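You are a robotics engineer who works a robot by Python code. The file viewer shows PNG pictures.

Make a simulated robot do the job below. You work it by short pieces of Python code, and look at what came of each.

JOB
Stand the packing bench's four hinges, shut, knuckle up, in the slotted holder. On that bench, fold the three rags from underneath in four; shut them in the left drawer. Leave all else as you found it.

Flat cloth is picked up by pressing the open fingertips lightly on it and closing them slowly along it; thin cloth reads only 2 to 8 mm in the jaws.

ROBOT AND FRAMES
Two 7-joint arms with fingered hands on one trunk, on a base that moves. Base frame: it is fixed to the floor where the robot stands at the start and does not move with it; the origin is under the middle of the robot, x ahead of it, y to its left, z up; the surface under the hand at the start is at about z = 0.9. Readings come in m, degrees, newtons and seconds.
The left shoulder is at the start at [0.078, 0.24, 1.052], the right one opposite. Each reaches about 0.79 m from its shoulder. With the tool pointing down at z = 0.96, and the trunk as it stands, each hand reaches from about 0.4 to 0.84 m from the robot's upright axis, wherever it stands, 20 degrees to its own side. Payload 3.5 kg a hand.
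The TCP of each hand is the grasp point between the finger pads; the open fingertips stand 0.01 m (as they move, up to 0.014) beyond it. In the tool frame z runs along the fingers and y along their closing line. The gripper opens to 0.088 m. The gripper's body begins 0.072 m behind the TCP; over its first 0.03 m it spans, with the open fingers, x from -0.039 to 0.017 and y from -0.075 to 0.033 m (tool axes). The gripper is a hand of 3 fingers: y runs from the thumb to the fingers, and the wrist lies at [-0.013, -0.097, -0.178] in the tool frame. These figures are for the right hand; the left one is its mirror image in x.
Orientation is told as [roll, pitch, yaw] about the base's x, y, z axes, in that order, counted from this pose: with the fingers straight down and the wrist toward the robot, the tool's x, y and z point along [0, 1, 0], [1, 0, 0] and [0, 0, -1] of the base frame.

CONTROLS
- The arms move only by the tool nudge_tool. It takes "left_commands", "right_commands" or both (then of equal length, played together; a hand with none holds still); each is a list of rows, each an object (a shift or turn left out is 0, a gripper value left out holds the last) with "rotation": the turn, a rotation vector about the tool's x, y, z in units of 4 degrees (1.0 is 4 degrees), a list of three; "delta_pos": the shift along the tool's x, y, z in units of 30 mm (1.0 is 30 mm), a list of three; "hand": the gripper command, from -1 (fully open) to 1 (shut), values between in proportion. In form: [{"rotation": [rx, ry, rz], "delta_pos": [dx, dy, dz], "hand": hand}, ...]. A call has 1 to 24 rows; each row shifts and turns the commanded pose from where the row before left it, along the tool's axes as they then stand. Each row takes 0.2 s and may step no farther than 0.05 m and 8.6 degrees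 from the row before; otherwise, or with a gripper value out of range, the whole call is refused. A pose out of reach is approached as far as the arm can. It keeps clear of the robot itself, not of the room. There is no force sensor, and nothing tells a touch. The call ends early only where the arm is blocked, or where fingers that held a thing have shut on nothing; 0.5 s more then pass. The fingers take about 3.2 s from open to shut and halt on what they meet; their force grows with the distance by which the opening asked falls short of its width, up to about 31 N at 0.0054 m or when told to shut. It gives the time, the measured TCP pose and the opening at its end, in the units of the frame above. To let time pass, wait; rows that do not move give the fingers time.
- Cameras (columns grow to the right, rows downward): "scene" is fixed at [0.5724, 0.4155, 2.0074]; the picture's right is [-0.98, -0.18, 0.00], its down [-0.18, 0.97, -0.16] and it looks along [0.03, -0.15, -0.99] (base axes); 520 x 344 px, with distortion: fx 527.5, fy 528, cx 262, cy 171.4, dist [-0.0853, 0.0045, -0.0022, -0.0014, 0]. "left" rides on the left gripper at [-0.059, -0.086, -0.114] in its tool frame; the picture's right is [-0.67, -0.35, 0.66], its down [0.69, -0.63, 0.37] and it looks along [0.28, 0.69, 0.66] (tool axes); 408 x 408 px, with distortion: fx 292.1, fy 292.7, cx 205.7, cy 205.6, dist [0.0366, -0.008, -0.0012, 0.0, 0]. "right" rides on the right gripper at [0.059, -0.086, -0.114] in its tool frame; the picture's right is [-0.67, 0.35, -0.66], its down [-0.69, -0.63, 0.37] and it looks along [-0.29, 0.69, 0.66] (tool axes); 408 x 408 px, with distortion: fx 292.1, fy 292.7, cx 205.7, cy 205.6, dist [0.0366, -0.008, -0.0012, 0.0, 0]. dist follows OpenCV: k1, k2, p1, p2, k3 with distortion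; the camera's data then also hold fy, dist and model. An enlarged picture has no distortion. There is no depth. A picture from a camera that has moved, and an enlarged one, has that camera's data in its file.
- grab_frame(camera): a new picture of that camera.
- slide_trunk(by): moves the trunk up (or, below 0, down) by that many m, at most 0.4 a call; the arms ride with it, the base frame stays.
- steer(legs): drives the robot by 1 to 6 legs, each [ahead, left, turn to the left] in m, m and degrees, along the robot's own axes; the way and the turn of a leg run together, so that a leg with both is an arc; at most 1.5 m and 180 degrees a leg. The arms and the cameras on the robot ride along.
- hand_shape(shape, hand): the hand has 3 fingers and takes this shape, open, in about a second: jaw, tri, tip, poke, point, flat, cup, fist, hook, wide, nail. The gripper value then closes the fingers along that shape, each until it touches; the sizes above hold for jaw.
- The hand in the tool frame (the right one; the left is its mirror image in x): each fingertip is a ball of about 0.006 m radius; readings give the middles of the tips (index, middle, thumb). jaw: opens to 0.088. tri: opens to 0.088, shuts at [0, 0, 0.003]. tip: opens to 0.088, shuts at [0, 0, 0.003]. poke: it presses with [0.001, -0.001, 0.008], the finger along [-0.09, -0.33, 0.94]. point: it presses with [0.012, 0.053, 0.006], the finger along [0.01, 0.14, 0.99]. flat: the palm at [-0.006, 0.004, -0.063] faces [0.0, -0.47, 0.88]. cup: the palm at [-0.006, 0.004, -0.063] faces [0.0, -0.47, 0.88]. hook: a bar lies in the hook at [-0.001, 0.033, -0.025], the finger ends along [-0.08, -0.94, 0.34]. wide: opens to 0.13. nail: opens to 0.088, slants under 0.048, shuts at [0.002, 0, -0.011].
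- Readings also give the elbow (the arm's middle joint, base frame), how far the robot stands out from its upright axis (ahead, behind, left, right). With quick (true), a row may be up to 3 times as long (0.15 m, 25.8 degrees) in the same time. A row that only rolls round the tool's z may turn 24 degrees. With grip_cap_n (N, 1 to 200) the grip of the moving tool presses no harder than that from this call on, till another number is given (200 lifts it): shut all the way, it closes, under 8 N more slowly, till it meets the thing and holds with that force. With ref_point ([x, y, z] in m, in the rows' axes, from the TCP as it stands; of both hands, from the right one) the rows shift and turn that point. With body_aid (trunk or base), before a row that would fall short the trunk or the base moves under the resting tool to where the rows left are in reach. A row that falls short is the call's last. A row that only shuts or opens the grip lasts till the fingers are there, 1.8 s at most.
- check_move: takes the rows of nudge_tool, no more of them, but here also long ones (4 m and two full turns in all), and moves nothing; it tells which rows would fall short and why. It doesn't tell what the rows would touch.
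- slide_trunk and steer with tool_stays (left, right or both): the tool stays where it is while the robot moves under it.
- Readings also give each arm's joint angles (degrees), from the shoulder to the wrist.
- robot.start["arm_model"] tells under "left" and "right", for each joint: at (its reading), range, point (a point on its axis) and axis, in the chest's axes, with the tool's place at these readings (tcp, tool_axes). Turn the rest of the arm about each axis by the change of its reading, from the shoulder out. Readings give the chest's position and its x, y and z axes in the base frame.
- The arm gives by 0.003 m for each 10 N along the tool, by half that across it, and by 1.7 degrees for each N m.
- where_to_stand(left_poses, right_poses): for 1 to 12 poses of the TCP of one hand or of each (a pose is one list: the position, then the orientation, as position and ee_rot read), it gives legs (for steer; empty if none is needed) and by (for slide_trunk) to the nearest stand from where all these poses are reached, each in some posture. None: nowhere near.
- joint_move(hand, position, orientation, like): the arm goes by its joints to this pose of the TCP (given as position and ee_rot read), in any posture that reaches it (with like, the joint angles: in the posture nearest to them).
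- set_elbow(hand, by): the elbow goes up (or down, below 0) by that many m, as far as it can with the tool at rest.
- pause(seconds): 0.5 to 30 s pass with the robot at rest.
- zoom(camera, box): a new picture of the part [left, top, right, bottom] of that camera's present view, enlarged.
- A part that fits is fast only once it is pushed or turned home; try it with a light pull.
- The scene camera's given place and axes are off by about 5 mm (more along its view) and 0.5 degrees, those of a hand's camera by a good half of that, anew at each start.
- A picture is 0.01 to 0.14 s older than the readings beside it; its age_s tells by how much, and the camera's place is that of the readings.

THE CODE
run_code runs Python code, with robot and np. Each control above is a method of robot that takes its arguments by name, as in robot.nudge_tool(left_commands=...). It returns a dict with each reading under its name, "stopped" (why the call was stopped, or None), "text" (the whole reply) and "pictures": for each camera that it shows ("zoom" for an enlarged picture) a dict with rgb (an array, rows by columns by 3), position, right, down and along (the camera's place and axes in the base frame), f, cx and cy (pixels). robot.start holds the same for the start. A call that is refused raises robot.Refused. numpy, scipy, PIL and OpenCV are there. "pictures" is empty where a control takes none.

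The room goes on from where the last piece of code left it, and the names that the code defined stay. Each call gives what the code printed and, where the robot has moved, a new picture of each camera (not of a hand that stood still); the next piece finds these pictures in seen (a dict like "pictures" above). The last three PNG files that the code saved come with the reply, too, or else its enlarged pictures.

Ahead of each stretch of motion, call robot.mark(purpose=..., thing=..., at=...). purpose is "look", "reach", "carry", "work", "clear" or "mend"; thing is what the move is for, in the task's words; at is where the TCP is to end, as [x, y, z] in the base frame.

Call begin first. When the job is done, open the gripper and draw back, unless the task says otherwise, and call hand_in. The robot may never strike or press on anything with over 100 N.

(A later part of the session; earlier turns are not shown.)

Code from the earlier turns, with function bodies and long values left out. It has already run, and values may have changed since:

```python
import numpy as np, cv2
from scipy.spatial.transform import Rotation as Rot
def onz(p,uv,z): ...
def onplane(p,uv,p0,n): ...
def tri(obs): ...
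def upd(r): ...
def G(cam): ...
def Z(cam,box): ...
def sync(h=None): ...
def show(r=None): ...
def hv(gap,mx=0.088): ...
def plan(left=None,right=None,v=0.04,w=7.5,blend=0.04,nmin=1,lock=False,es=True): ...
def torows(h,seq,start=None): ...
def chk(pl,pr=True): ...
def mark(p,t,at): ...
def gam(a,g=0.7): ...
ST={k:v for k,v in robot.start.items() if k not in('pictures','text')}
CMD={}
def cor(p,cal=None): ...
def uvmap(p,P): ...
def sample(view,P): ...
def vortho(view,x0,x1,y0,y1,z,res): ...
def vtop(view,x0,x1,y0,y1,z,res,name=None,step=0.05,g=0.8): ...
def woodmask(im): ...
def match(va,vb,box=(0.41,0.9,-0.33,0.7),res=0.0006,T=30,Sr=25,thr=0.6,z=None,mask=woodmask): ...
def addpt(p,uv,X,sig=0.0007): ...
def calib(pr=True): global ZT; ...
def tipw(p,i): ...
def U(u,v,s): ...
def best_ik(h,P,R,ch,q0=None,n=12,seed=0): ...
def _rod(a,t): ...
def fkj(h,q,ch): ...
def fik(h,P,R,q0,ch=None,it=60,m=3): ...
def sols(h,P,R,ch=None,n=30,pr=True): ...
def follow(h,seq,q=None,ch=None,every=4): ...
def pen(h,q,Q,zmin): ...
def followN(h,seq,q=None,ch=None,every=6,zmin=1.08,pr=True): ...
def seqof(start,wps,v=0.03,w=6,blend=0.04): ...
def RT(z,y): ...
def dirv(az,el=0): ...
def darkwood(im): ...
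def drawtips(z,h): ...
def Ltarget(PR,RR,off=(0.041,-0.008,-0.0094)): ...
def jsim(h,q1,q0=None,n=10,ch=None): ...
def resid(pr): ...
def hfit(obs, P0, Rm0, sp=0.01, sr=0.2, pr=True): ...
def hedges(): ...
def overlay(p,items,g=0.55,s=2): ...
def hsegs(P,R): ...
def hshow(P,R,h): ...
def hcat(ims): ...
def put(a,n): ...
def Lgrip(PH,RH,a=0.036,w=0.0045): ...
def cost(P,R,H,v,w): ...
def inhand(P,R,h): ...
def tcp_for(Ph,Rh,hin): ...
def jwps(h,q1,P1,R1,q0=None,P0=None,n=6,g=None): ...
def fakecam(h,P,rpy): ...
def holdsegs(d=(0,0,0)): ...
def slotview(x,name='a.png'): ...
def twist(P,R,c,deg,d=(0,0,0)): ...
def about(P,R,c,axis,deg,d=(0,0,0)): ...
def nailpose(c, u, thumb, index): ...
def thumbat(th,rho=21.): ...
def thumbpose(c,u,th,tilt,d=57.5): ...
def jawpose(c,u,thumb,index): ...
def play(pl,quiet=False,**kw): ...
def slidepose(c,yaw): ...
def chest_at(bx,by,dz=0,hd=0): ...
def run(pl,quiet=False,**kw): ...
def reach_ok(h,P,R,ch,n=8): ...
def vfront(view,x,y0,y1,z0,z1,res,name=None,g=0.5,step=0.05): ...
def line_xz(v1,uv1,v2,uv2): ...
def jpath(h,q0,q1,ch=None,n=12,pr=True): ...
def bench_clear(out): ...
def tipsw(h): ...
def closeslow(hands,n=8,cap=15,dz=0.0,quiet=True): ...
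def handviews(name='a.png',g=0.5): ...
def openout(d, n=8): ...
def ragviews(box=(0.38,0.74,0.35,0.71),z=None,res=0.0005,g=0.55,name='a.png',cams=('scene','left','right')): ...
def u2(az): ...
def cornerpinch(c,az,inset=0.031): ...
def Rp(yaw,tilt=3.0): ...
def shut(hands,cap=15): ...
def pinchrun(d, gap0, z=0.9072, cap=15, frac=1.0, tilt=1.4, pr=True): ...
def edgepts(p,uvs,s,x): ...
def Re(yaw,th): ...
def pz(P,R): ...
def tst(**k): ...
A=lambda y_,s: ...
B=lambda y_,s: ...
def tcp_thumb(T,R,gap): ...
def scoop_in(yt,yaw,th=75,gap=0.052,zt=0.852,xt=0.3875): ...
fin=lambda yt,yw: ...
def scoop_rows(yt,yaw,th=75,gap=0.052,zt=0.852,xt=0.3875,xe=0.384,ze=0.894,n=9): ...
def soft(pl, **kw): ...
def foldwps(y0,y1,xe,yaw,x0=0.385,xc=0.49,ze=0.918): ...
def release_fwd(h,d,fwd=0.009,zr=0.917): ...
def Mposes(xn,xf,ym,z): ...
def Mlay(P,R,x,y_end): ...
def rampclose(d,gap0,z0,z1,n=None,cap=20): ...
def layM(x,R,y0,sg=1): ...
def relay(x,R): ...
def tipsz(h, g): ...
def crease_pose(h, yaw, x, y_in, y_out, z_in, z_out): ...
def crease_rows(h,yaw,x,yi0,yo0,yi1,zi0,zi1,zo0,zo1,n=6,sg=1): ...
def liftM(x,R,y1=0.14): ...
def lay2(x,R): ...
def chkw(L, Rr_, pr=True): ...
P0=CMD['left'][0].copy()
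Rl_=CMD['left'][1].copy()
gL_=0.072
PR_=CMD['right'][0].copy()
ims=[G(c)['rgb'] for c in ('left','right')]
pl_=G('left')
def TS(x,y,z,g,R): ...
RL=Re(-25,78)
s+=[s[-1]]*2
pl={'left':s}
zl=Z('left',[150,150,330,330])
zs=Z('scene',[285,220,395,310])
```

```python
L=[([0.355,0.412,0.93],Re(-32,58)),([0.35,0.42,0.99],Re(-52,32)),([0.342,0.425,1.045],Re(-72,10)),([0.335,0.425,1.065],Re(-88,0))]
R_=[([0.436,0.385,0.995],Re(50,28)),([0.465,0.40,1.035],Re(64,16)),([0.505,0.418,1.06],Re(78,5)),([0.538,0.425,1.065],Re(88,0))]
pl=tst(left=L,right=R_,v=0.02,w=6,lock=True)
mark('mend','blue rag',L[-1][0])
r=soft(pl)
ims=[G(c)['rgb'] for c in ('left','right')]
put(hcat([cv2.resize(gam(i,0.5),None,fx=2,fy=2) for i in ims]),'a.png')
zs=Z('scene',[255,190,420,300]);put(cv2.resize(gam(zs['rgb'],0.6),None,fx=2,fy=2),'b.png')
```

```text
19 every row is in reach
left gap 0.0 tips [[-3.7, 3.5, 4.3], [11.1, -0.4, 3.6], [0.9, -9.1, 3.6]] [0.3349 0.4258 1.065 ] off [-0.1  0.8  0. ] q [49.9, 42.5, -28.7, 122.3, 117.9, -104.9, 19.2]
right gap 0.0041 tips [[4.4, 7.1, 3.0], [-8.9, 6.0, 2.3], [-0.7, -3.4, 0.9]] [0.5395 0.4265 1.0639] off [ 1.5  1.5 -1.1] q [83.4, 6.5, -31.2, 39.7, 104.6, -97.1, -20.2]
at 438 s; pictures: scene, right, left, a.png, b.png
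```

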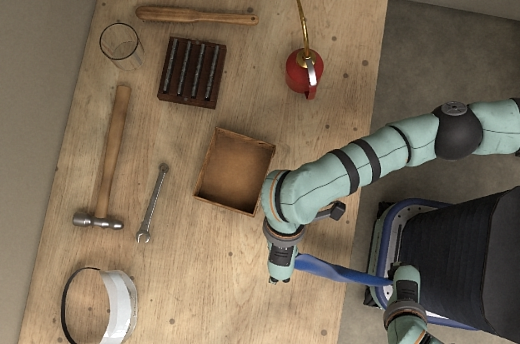

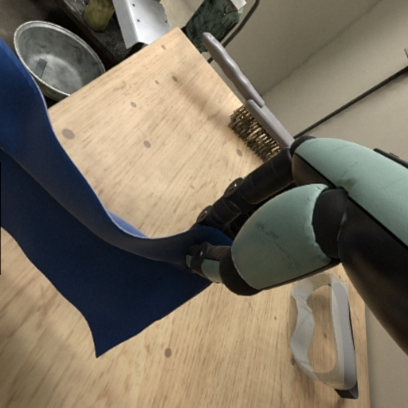

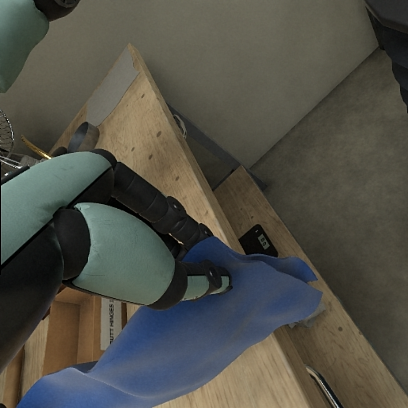

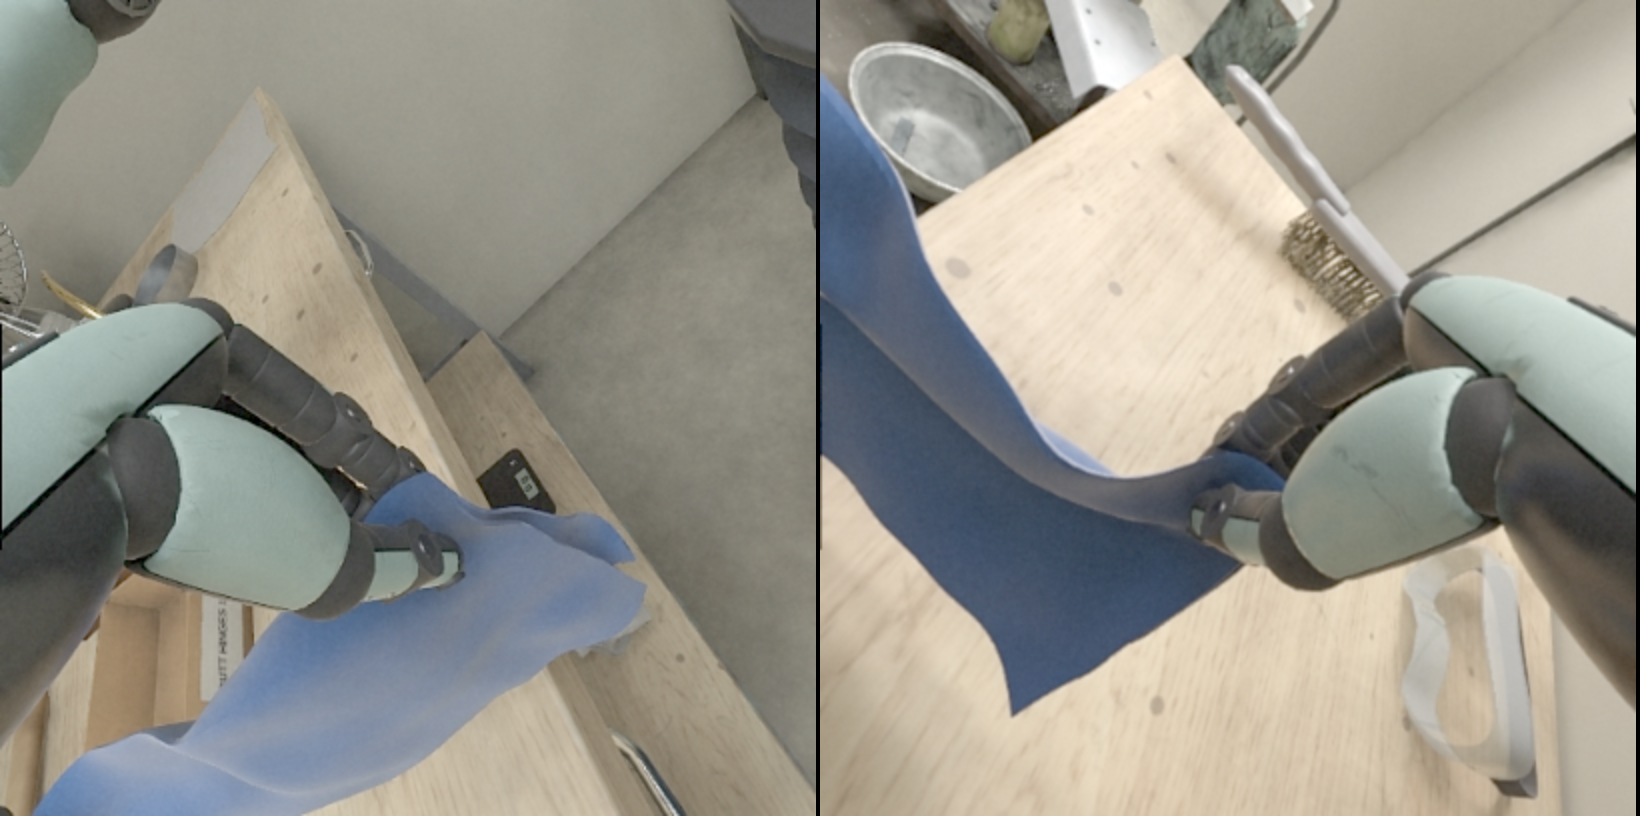

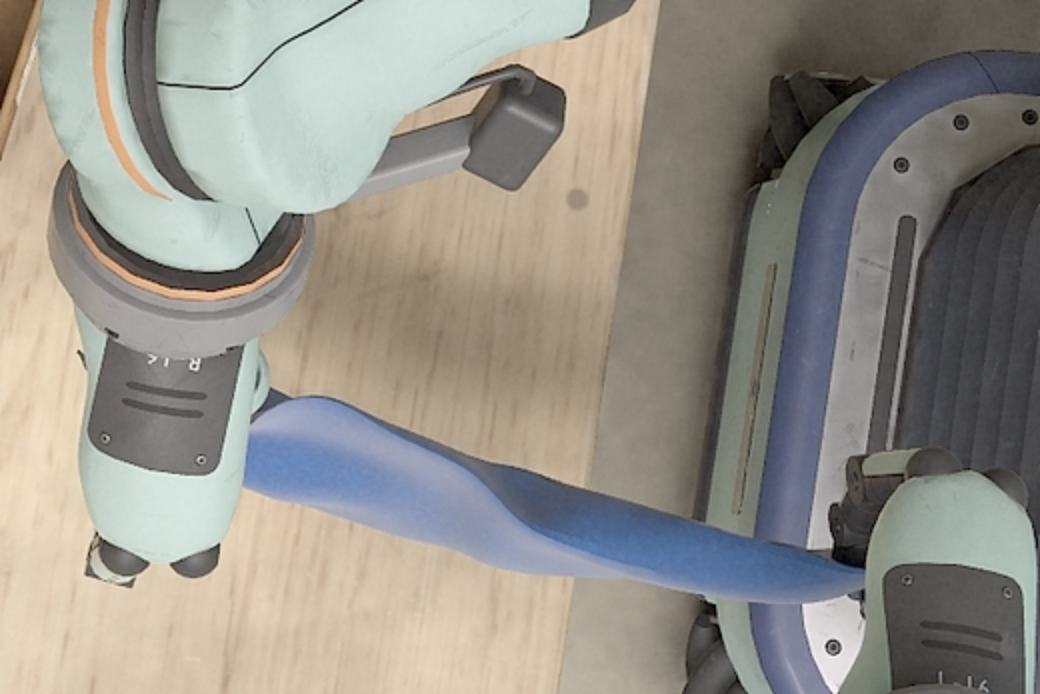

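```python
def Rf(yaw,th,th0=75): return Rot.from_euler('y',th0-th,degrees=True).as_matrix()@Re(yaw,th0)
def fold2wps(y,xe,yaw,x0=0.385,xc=0.49,ze=0.918):
    return [([x0+0.002,y,0.925],Rf(yaw,68)),([xc-0.047,y,0.972],Rf(yaw,42)),([xc+0.003,y,0.990],Rf(yaw,18)),([xe-0.036,y,0.967],Rf(yaw,-2)),([xe-0.004,y,ze+0.004],Rf(yaw,-12))]
def layS(x,R,y0):
    return [([x,y0,1.03],R),([x,y0+0.025,1.008],R),([x,y0+0.07,0.978],R),([x,y0+0.112,0.938],R),([x,y0+0.135,0.919],R)]
b0=ST['robot x, y, heading']
for bx,by in [(0.02,0.49),(0.0,0.49),(0.035,0.49)]:
    ch=chest_at(bx,by);d=np.array([bx-b0[0],by-b0[1],0]);print('base',bx,by)
    for h,x,yw,ys,yaw in (('left',0.378,-88,0.55,-28),('right',0.593,82,0.455,28)):
        st=(CMD[h][0]+d,CMD[h][1]);R=Re(yw,0)
        w1=[([x,0.43,1.06],R)]+layS(x,R,0.43)
        q,e,mm,j,tr=followN(h,seqof(st,w1),ch=ch,pr=False);print('  ',h,'lay',round(e,4),round(mm),q.round(0))
        w2=[([x,0.60,0.96],R),([0.34,ys+(0.05 if h=='left' else -0.03),0.96],Re(yaw*1.8,35))]+[w[:2] for w in scoop_in(ys,yaw)]
        q,e,mm,j,tr=followN(h,seqof(w1[-1],w2),q=q,ch=ch,zmin=0.8,pr=False);print('  ',h,'scoop',round(e,4),round(mm),q.round(0),tr[-1][1][3].round(2),tr[-1][1][5].round(2))
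        q,e,mm,j,tr=followN(h,seqof(w2[-1],fold2wps(ys,0.585,yaw)),q=q,ch=ch,zmin=0.8,pr=False);print('  ',h,'fold',round(e,4),round(mm),q.round(0))
```

```text
base 0.02 0.49
   left lay 0.0 24 [ 43.  48. -51. 117.  96. -73.  -5.]
   left scoop 0.0 6 [ -20.  -11.   -9.   95.  146.  -54. -129.] [-0.04  0.66  0.94] [0.23 0.65 0.84]
   left fold 0.0001 4 [ 103.   34. -132.   80.  152.   -5.   24.]
   right lay 0.0 24 [ 73.   1. -36.  29.  95. -76. -36.]
   right scoop 0.0 7 [ -2.  21. -48.  95.  26.  48. -42.] [0.04 0.16 0.93] [0.23 0.35 0.84]
   right fold 0.0 6 [ 42.   4.  -8.  78.  56. -94.  56.]
base 0.0 0.49
   left lay 0.0 25 [ 44.  47. -50. 112.  98. -74.  -8.]
   left scoop 0.0 9 [ -16.  -10.   -9.   93.  148.  -51. -131.] [-0.04  0.67  0.94] [0.23 0.65 0.84]
   left fold 0.0 4 [ 100.   34. -128.   73.  152.  -11.   25.]
   right lay 0.0084 10 [ 82.  -2. -49.  12. 113. -70. -48.]
   right scoop 0.0111 10 [ -8.   8. -32.  92.  -6.  40. -14.] [-0.01  0.22  0.93] [0.23 0.35 0.84]
   right fold 0.0 22 [ 49.  17. -27.  71.  67. -80.  60.]
base 0.035 0.49
   left lay 0.0 23 [ 42.  50. -52. 120.  94. -72.  -3.]
   left scoop 0.0 4 [ -23.  -11.   -9.   97.  146.  -55. -129.] [-0.04  0.66  0.95] [0.23 0.65 0.84]
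   left fold 0.0 4 [ 105.   34. -135.   84.  152.   -1.   23.]
   right lay 0.0 27 [ 68.   4. -38.  41.  92. -78. -28.]
   right scoop 0.0 5 [ -5.  21. -47.  97.  23.  48. -41.] [0.04 0.16 0.94] [0.23 0.35 0.84]
   right fold 0.0 6 [ 39.   3.  -8.  82.  56. -97.  57.]
at 438 s; pictures: none, as the robot has not moved
```

```python
def steer_to(x,y,hd=0,**kw):
    b=ST['robot x, y, heading'];a=np.radians(b[2]+(hd-b[2])/2);d=np.array([x-b[0],y-b[1]])
    leg=[float(d@[np.cos(a),np.sin(a)]),float(d@[-np.sin(a),np.cos(a)]),float(hd-b[2])]
    r=upd(robot.steer(legs=[leg],**kw));sync();show();return r
mark('mend','blue rag',[0.385,0.585,1.065])
steer_to(0.020,0.512,0)
zl=Z('left',[150,180,380,400]);zr=Z('right',[0,150,260,400])
put(hcat([cv2.resize(gam(z['rgb'],0.5),None,fx=2,fy=2) for z in (zl,zr)]),'a.png')
```

```text
t 440.4 stopped: None base [0.0169, 0.508, 0.6] trunk [-0.301, 0.153]
  left [0.3862, 0.5925, 1.0644] [-0.2, -0.2, -86.9] gap 0.0 jaw q [49.9, 42.6, -28.8, 122.3, 117.8, -104.9, 19.2] elb [0.281, 0.909, 1.097] | off mm [0. 0. 0.] deg 0.0
  right [0.5909, 0.5961, 1.0636] [0.1, 0.5, 88.6] gap 0.0041 jaw q [83.5, 6.4, -31.2, 39.6, 104.5, -97.0, -20.2] elb [0.361, 0.342, 1.192] | off mm [0. 0. 0.] deg 0.0
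at 440 s; pictures: scene, right, left, a.png
```

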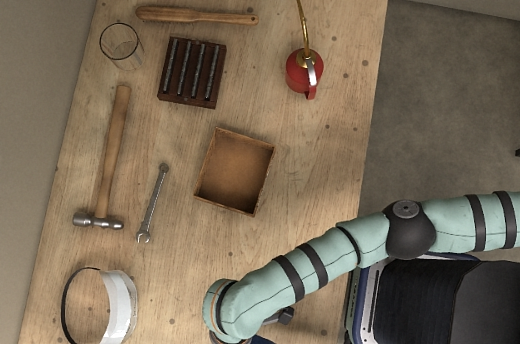

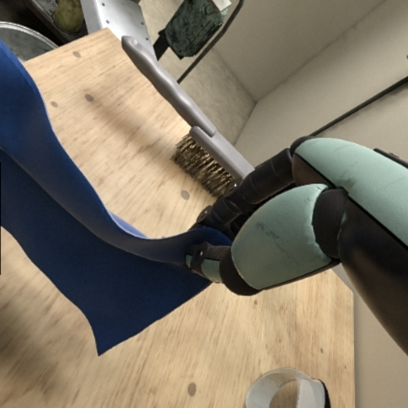

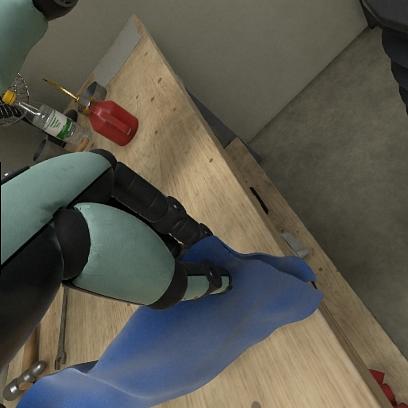

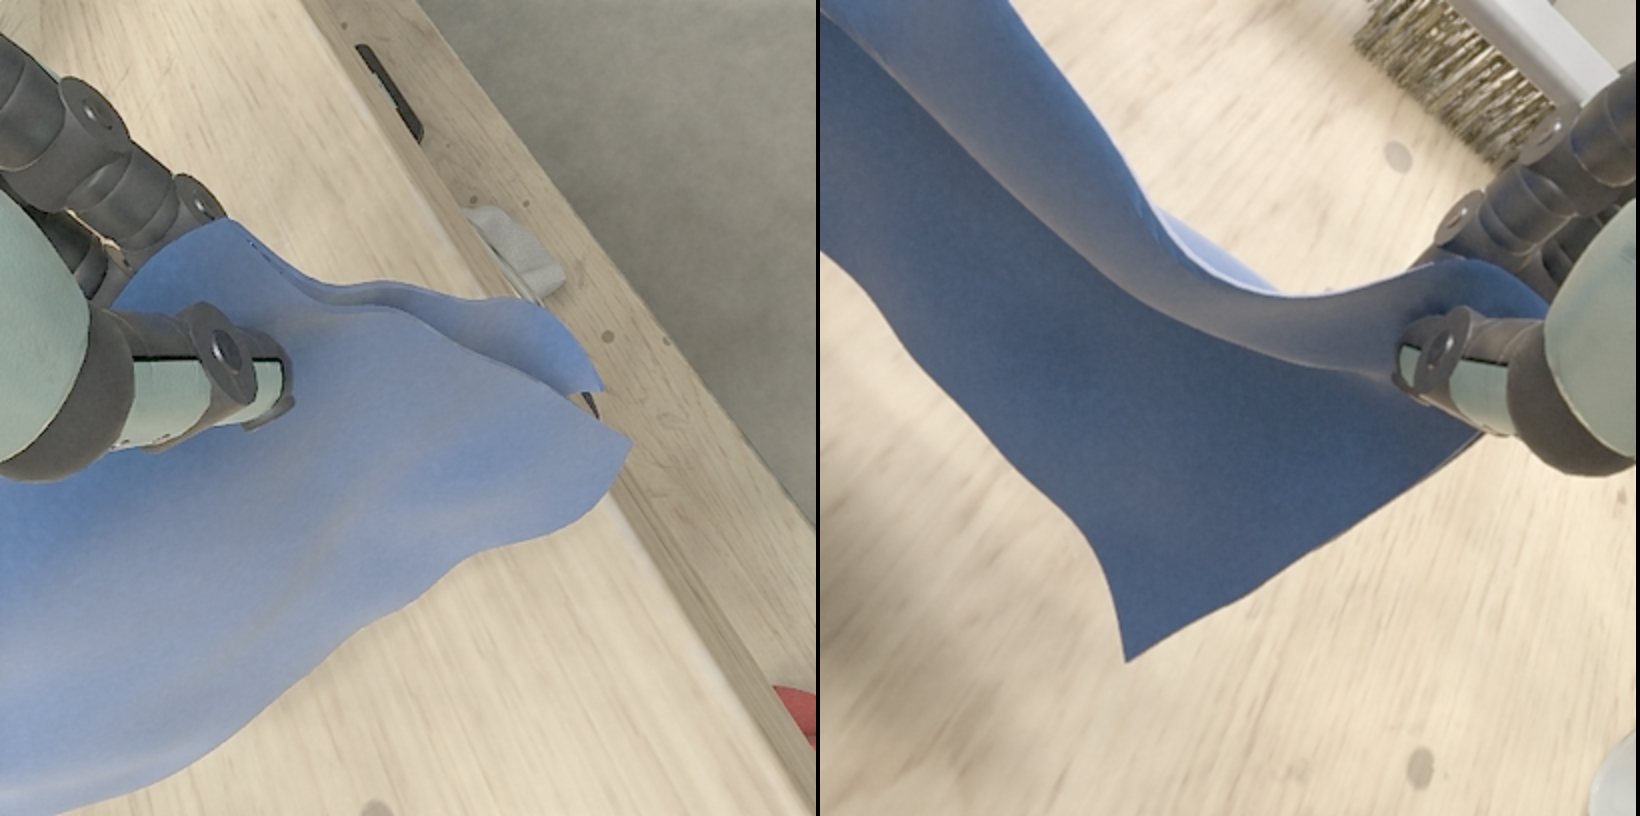

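```python
sync()
def layS(x,R,y0,sg=1):
    return [([x,y0,1.03],R),([x,y0+sg*0.025,1.008],R),([x,y0+sg*0.07,0.978],R),([x,y0+sg*0.112,0.938],R),([x,y0+sg*0.137,0.919],R)]
pl=tst(left=layS(0.382,Re(-88,0),0.596,-1),right=layS(0.593,Re(86,0),0.596,-1),v=0.018,lock=True,blend=0.012)
mark('mend','blue rag',pl['left'][-1][0])
r=soft(pl)
o=ragviews((0.33,0.65,0.41,0.63),name='a.png',res=0.0004)
ims=[G(c)['rgb'] for c in ('left','right')]
put(hcat([cv2.resize(gam(i,0.5),None,fx=2,fy=2) for i in ims]),'b.png')
```

```text
13 every row is in reach
left gap 0.0 tips [[-3.7, 3.5, 4.3], [11.1, -0.4, 3.6], [0.9, -9.1, 3.6]] [0.3809 0.4574 0.9195] off [-1.1 -1.6  0.5] q [40.4, 16.4, -43.8, 105.3, 83.6, -95.6, 7.6]
right gap 0.0041 tips [[4.4, 7.1, 3.0], [-8.9, 6.0, 2.3], [-0.7, -3.4, 0.9]] [0.5912 0.457  0.9197] off [-1.8 -2.   0.7] q [59.7, 18.4, -29.8, 53.6, 100.3, -91.9, -32.7]
at 445 s; pictures: scene, right, left, a.png, b.png
```

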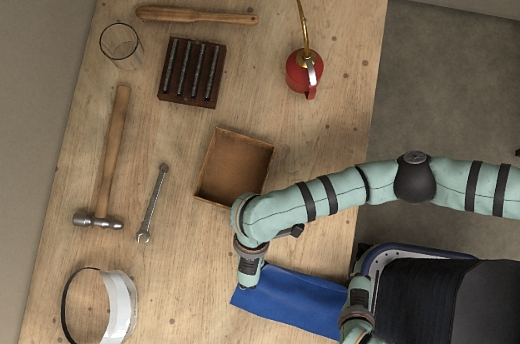

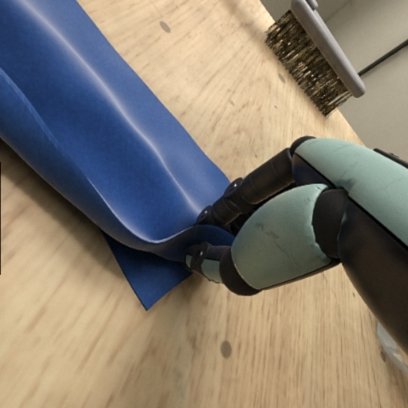

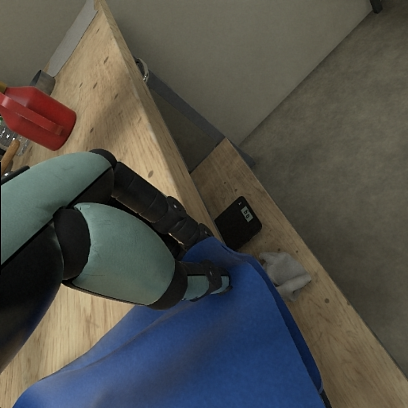

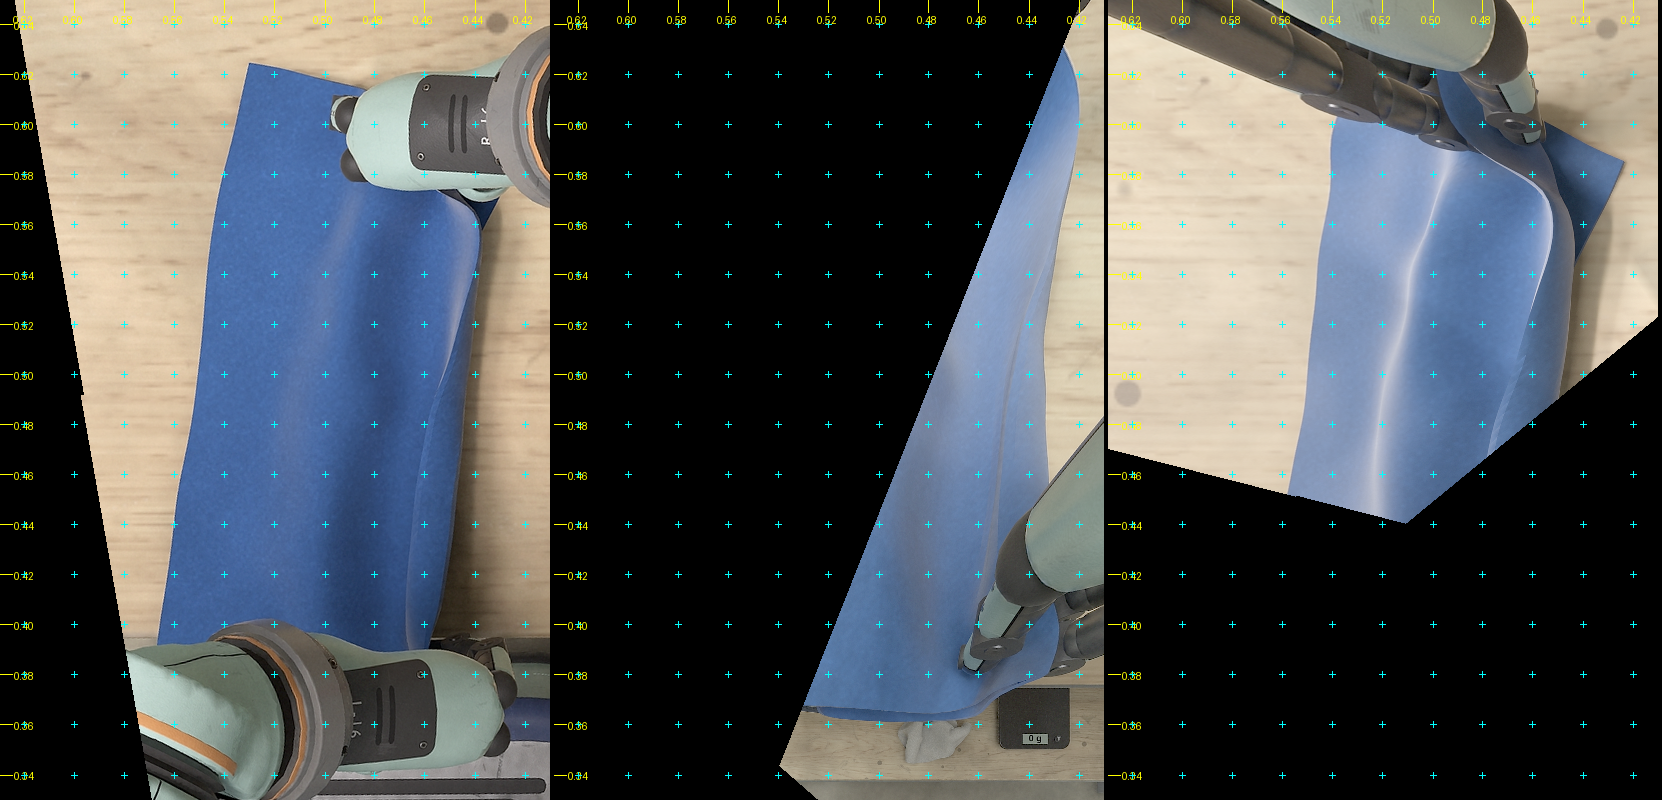

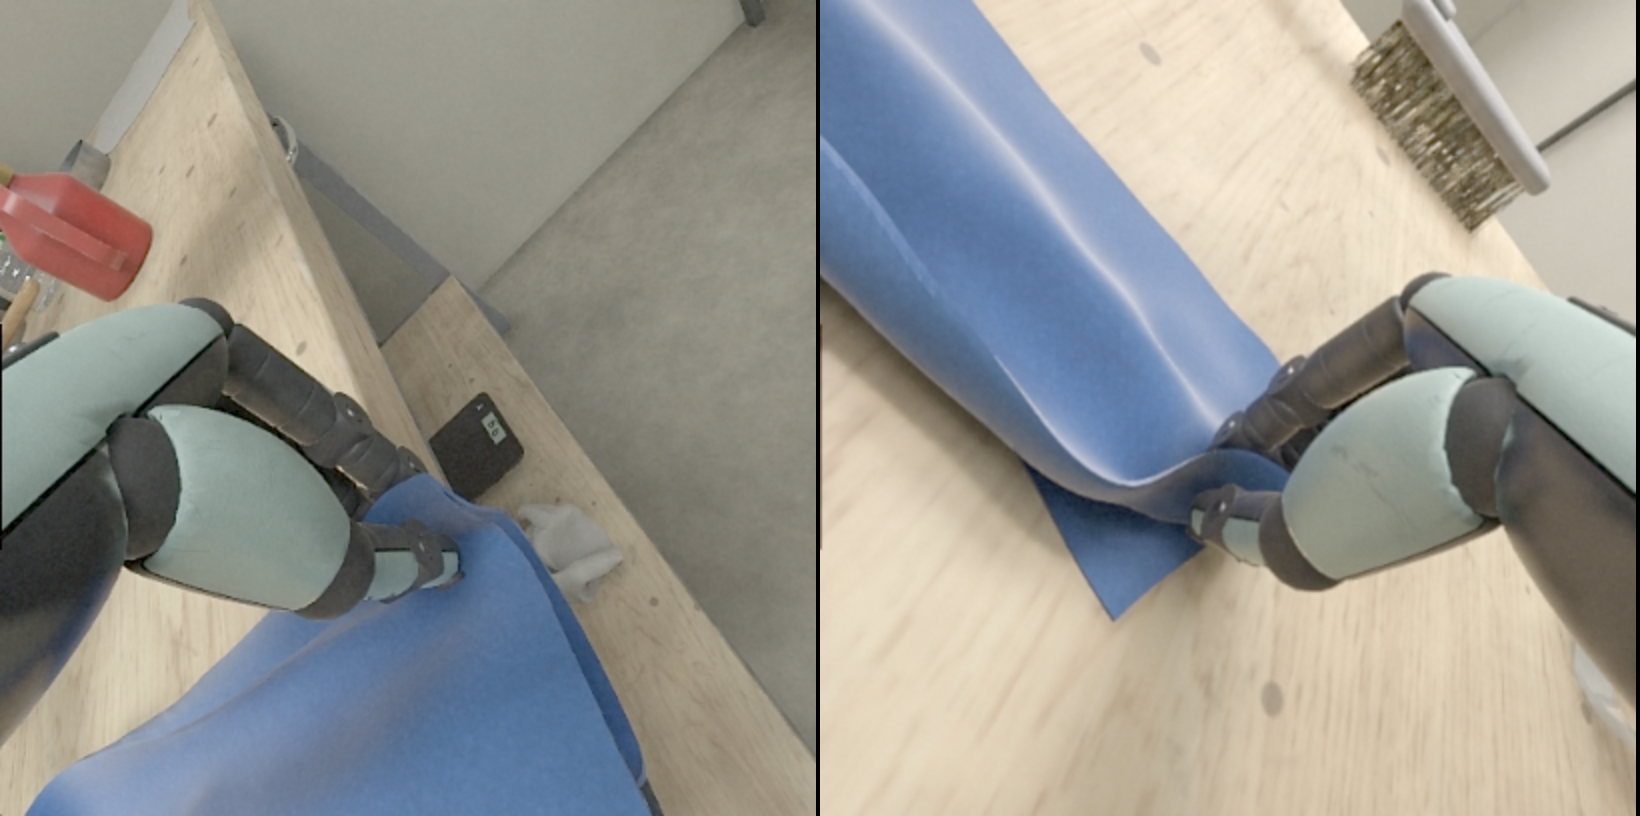

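```python
L=[([0.381,0.459,0.95],Re(-88,0)),([0.380,0.445,1.05],Re(-88,0))]
R_=[([0.593,0.459,0.95],Re(86,0)),([0.596,0.445,1.05],Re(88,0))]
pl=tst(left=L,right=R_,v=0.02,lock=True)
mark('mend','blue rag',L[-1][0])
r=soft(pl)
zl=Z('left',[20,180,380,407]);zr=Z('right',[0,40,300,400]);zs=Z('scene',[225,235,365,335])
put(hcat([cv2.resize(gam(z['rgb'],0.5),None,fx=2,fy=2) for z in (zl,zr)]),'a.png');put(cv2.resize(gam(zs['rgb'],0.6),None,fx=2,fy=2),'b.png')
```

```text
8 every row is in reach
left gap 0.0 tips [[-3.7, 3.5, 4.3], [11.1, -0.4, 3.6], [0.9, -9.1, 3.6]] [0.3797 0.4425 1.0503] off [-0.3 -2.5  0.3] q [58.8, 18.2, -40.3, 110.5, 100.8, -106.1, 28.3]
right gap 0.0041 tips [[4.4, 7.1, 3.0], [-8.9, 6.0, 2.3], [-0.7, -3.4, 0.9]] [0.5942 0.4425 1.0506] off [-1.8 -2.5  0.6] q [69.6, 25.6, -28.6, 60.5, 115.1, -107.1, -17.5]
at 447 s; pictures: scene, right, left, a.png, b.png
```

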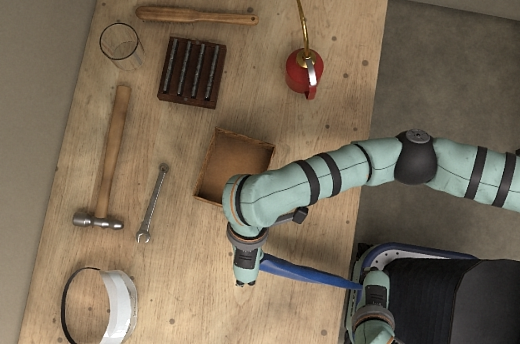

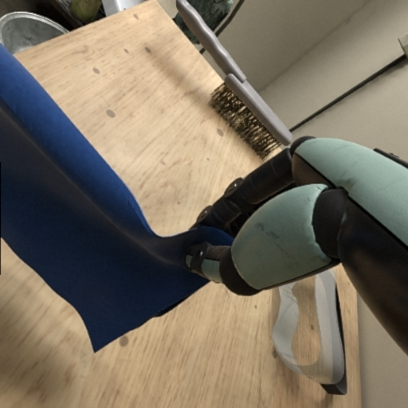

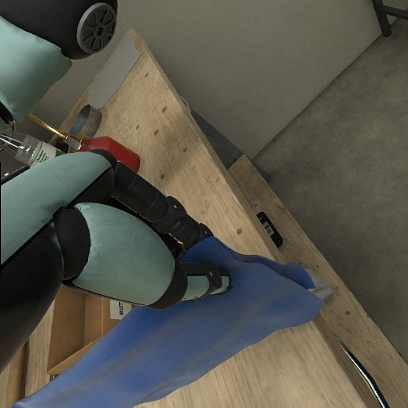

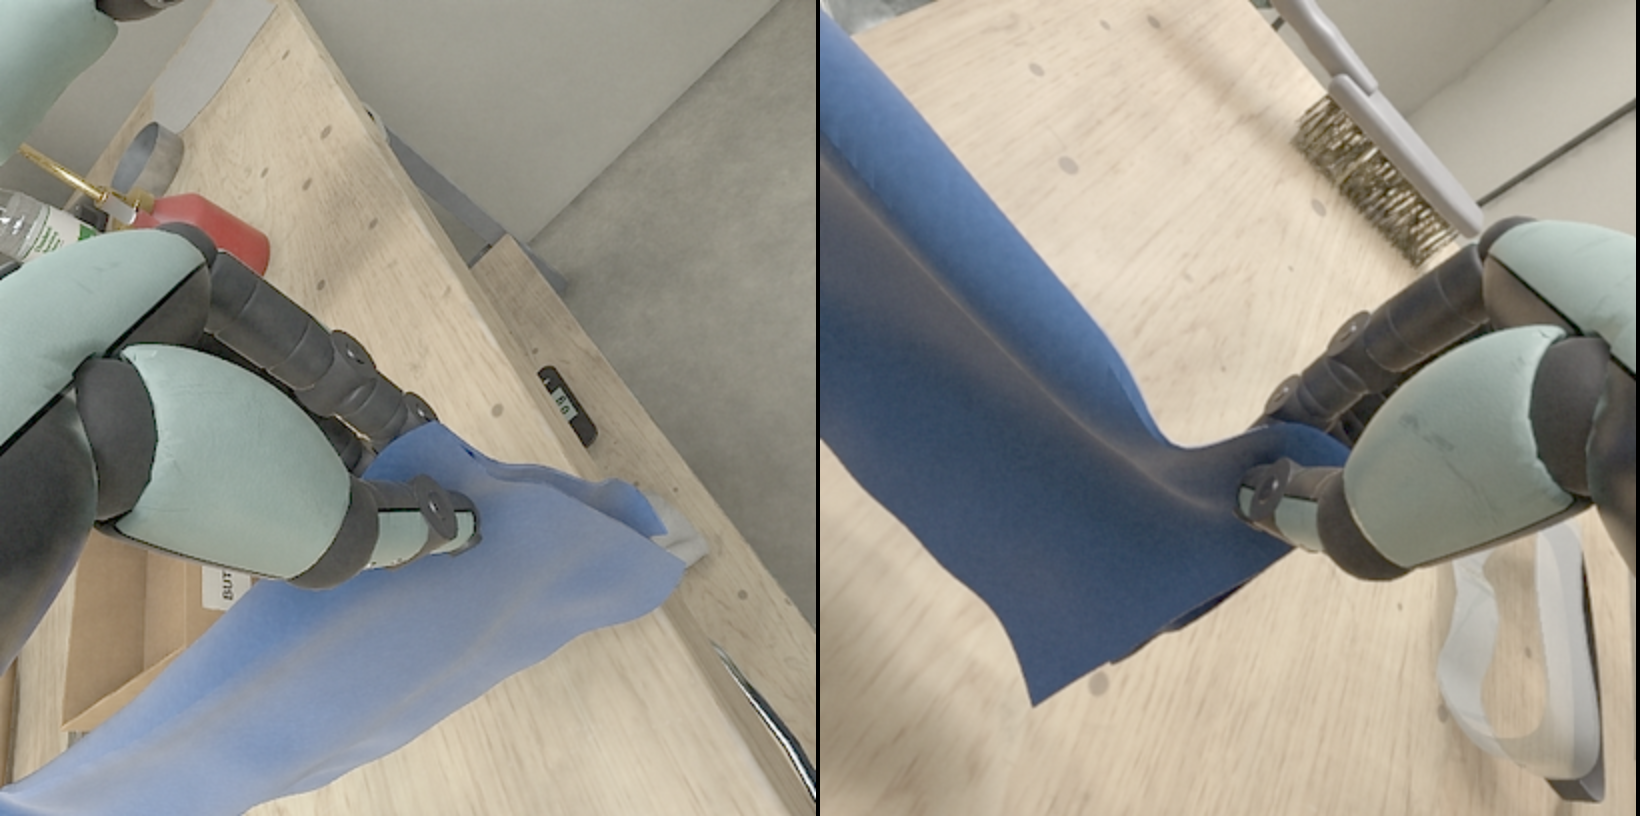

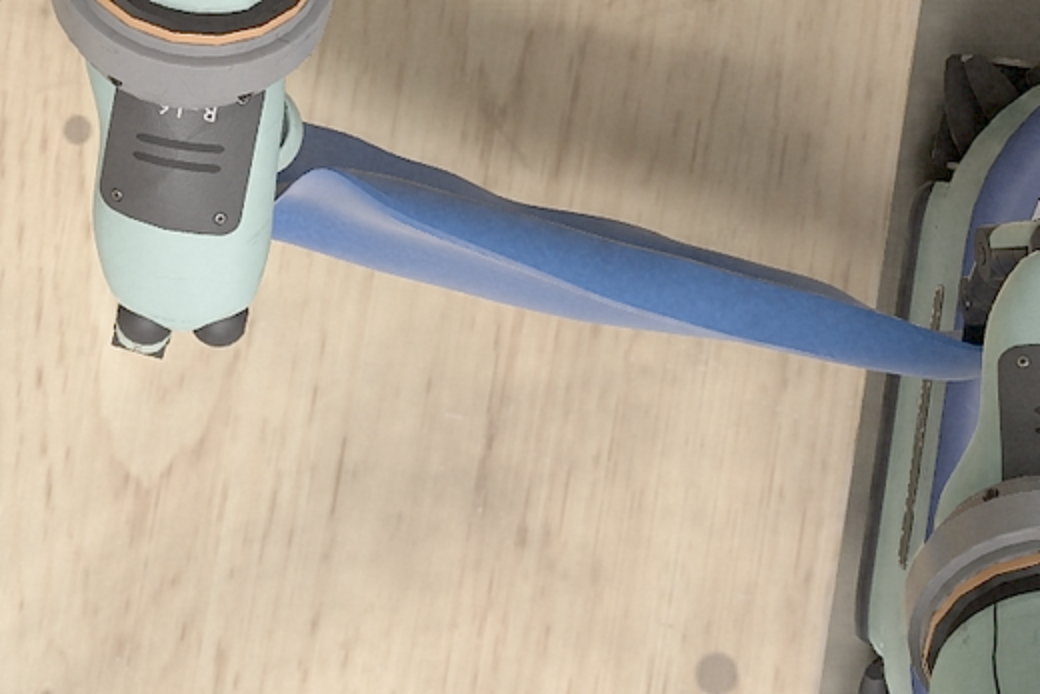

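```python
def layT(x,yaw,th,y0,sg=1):
    return [([x,y0+sg*0.005,1.022],Re(yaw,th*0.6)),([x,y0+sg*0.035,1.004],Re(yaw,th)),([x,y0+sg*0.078,0.975],Re(yaw,th)),([x,y0+sg*0.117,0.938],Re(yaw,th)),([x,y0+sg*0.14,0.918],Re(yaw,th))]
pl=tst(left=layT(0.381,-88,14,0.445),right=layT(0.595,82,-10,0.445),v=0.022,lock=True,blend=0.012)
```

```text
11 every row is in reach
at 448 s; pictures: scene
```

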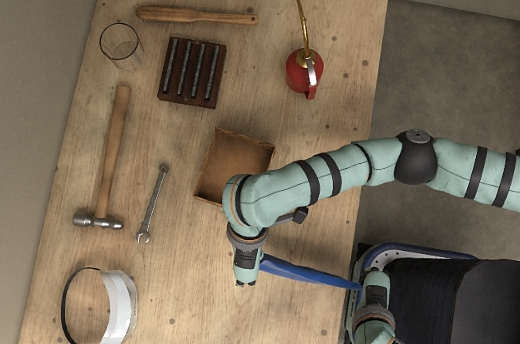

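```python
mark('mend','blue rag',pl['left'][-1][0])
r=soft(pl)
o=ragviews((0.33,0.65,0.43,0.65),name='a.png',res=0.0004)
ims=[G(c)['rgb'] for c in ('left','right')]
put(hcat([cv2.resize(gam(i,0.5),None,fx=2,fy=2) for i in ims]),'b.png')
```

```text
left gap 0.0 tips [[-3.7, 3.5, 4.3], [11.1, -0.4, 3.6], [0.9, -9.1, 3.6]] [0.3803 0.5843 0.9182] off [-0.7 -0.7  0.2] q [20.2, 28.5, -22.2, 114.0, 100.6, -93.2, -17.1]
right gap 0.0041 tips [[4.4, 7.1, 3.0], [-8.9, 6.0, 2.3], [-0.7, -3.4, 0.9]] [0.5926 0.5832 0.9177] off [-2.4 -1.8 -0.3] q [81.7, -6.0, -25.4, 12.5, 81.0, -79.4, -36.7]
at 452 s; pictures: scene, right, left, a.png, b.png
```

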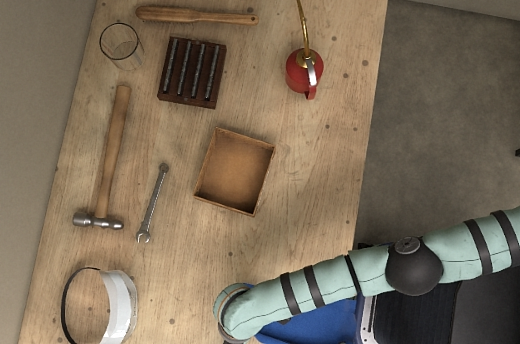

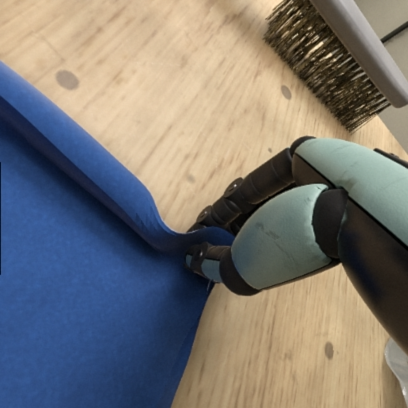

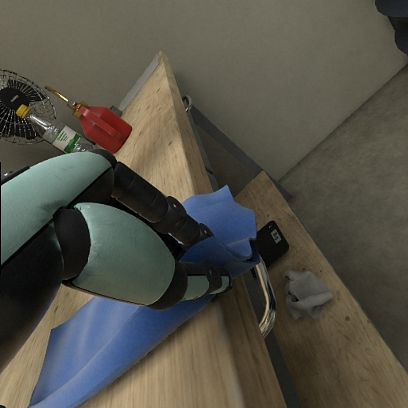

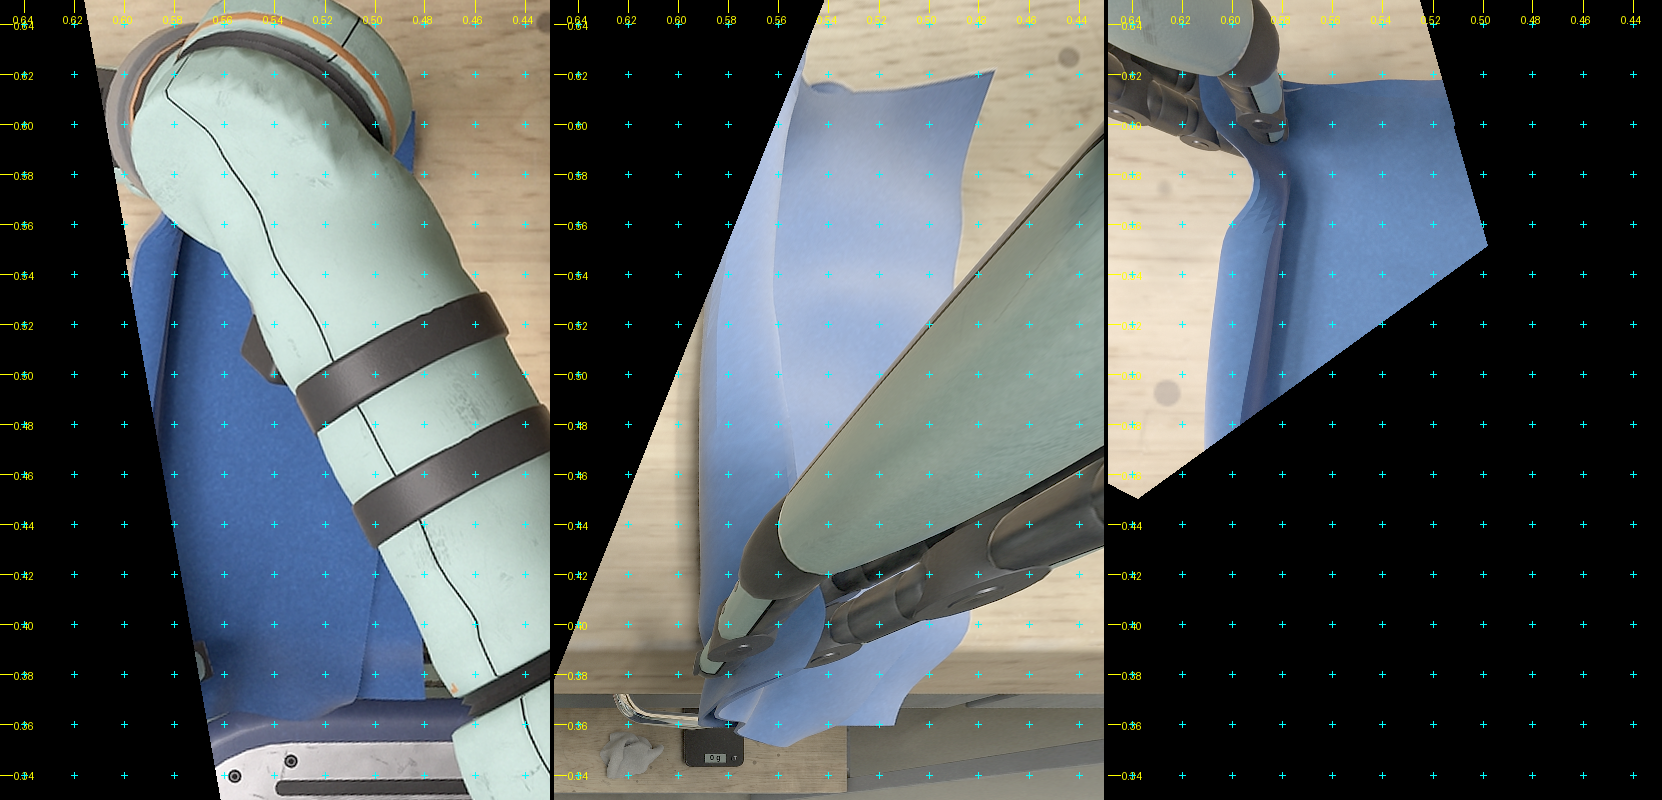

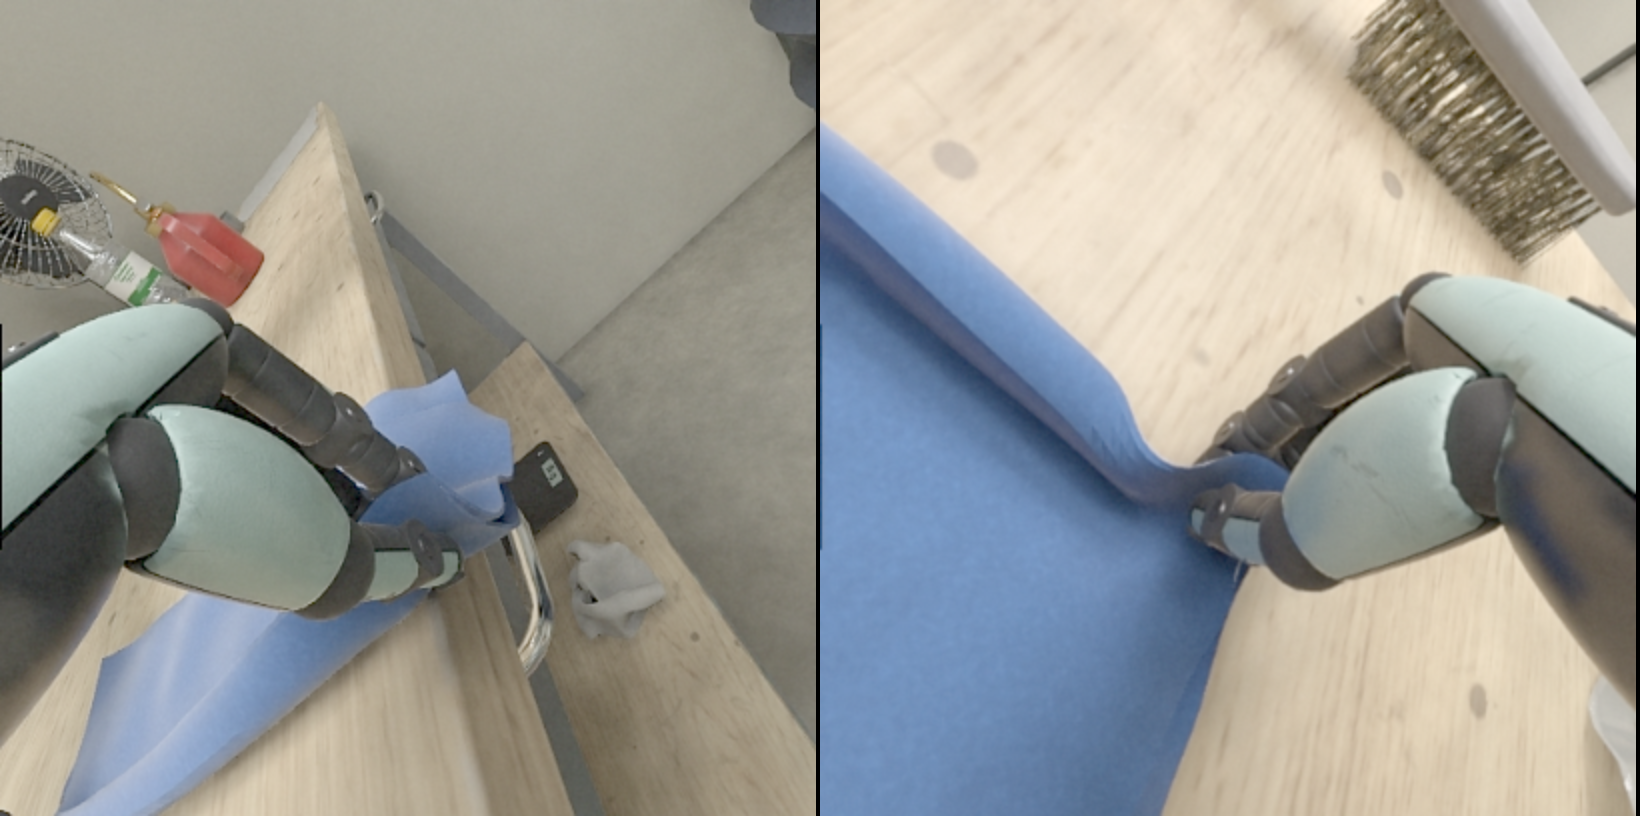

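```python
zl=Z('left',[175,175,285,285]);zs=Z('scene',[310,285,375,343])
put(hcat([cv2.resize(gam(zl['rgb'],0.5),None,fx=2,fy=2,interpolation=cv2.INTER_CUBIC),cv2.resize(gam(zs['rgb'],0.5),None,fx=2,fy=2,interpolation=cv2.INTER_CUBIC)]),'a.png')
```

```text
at 452 s; pictures: a.png
```

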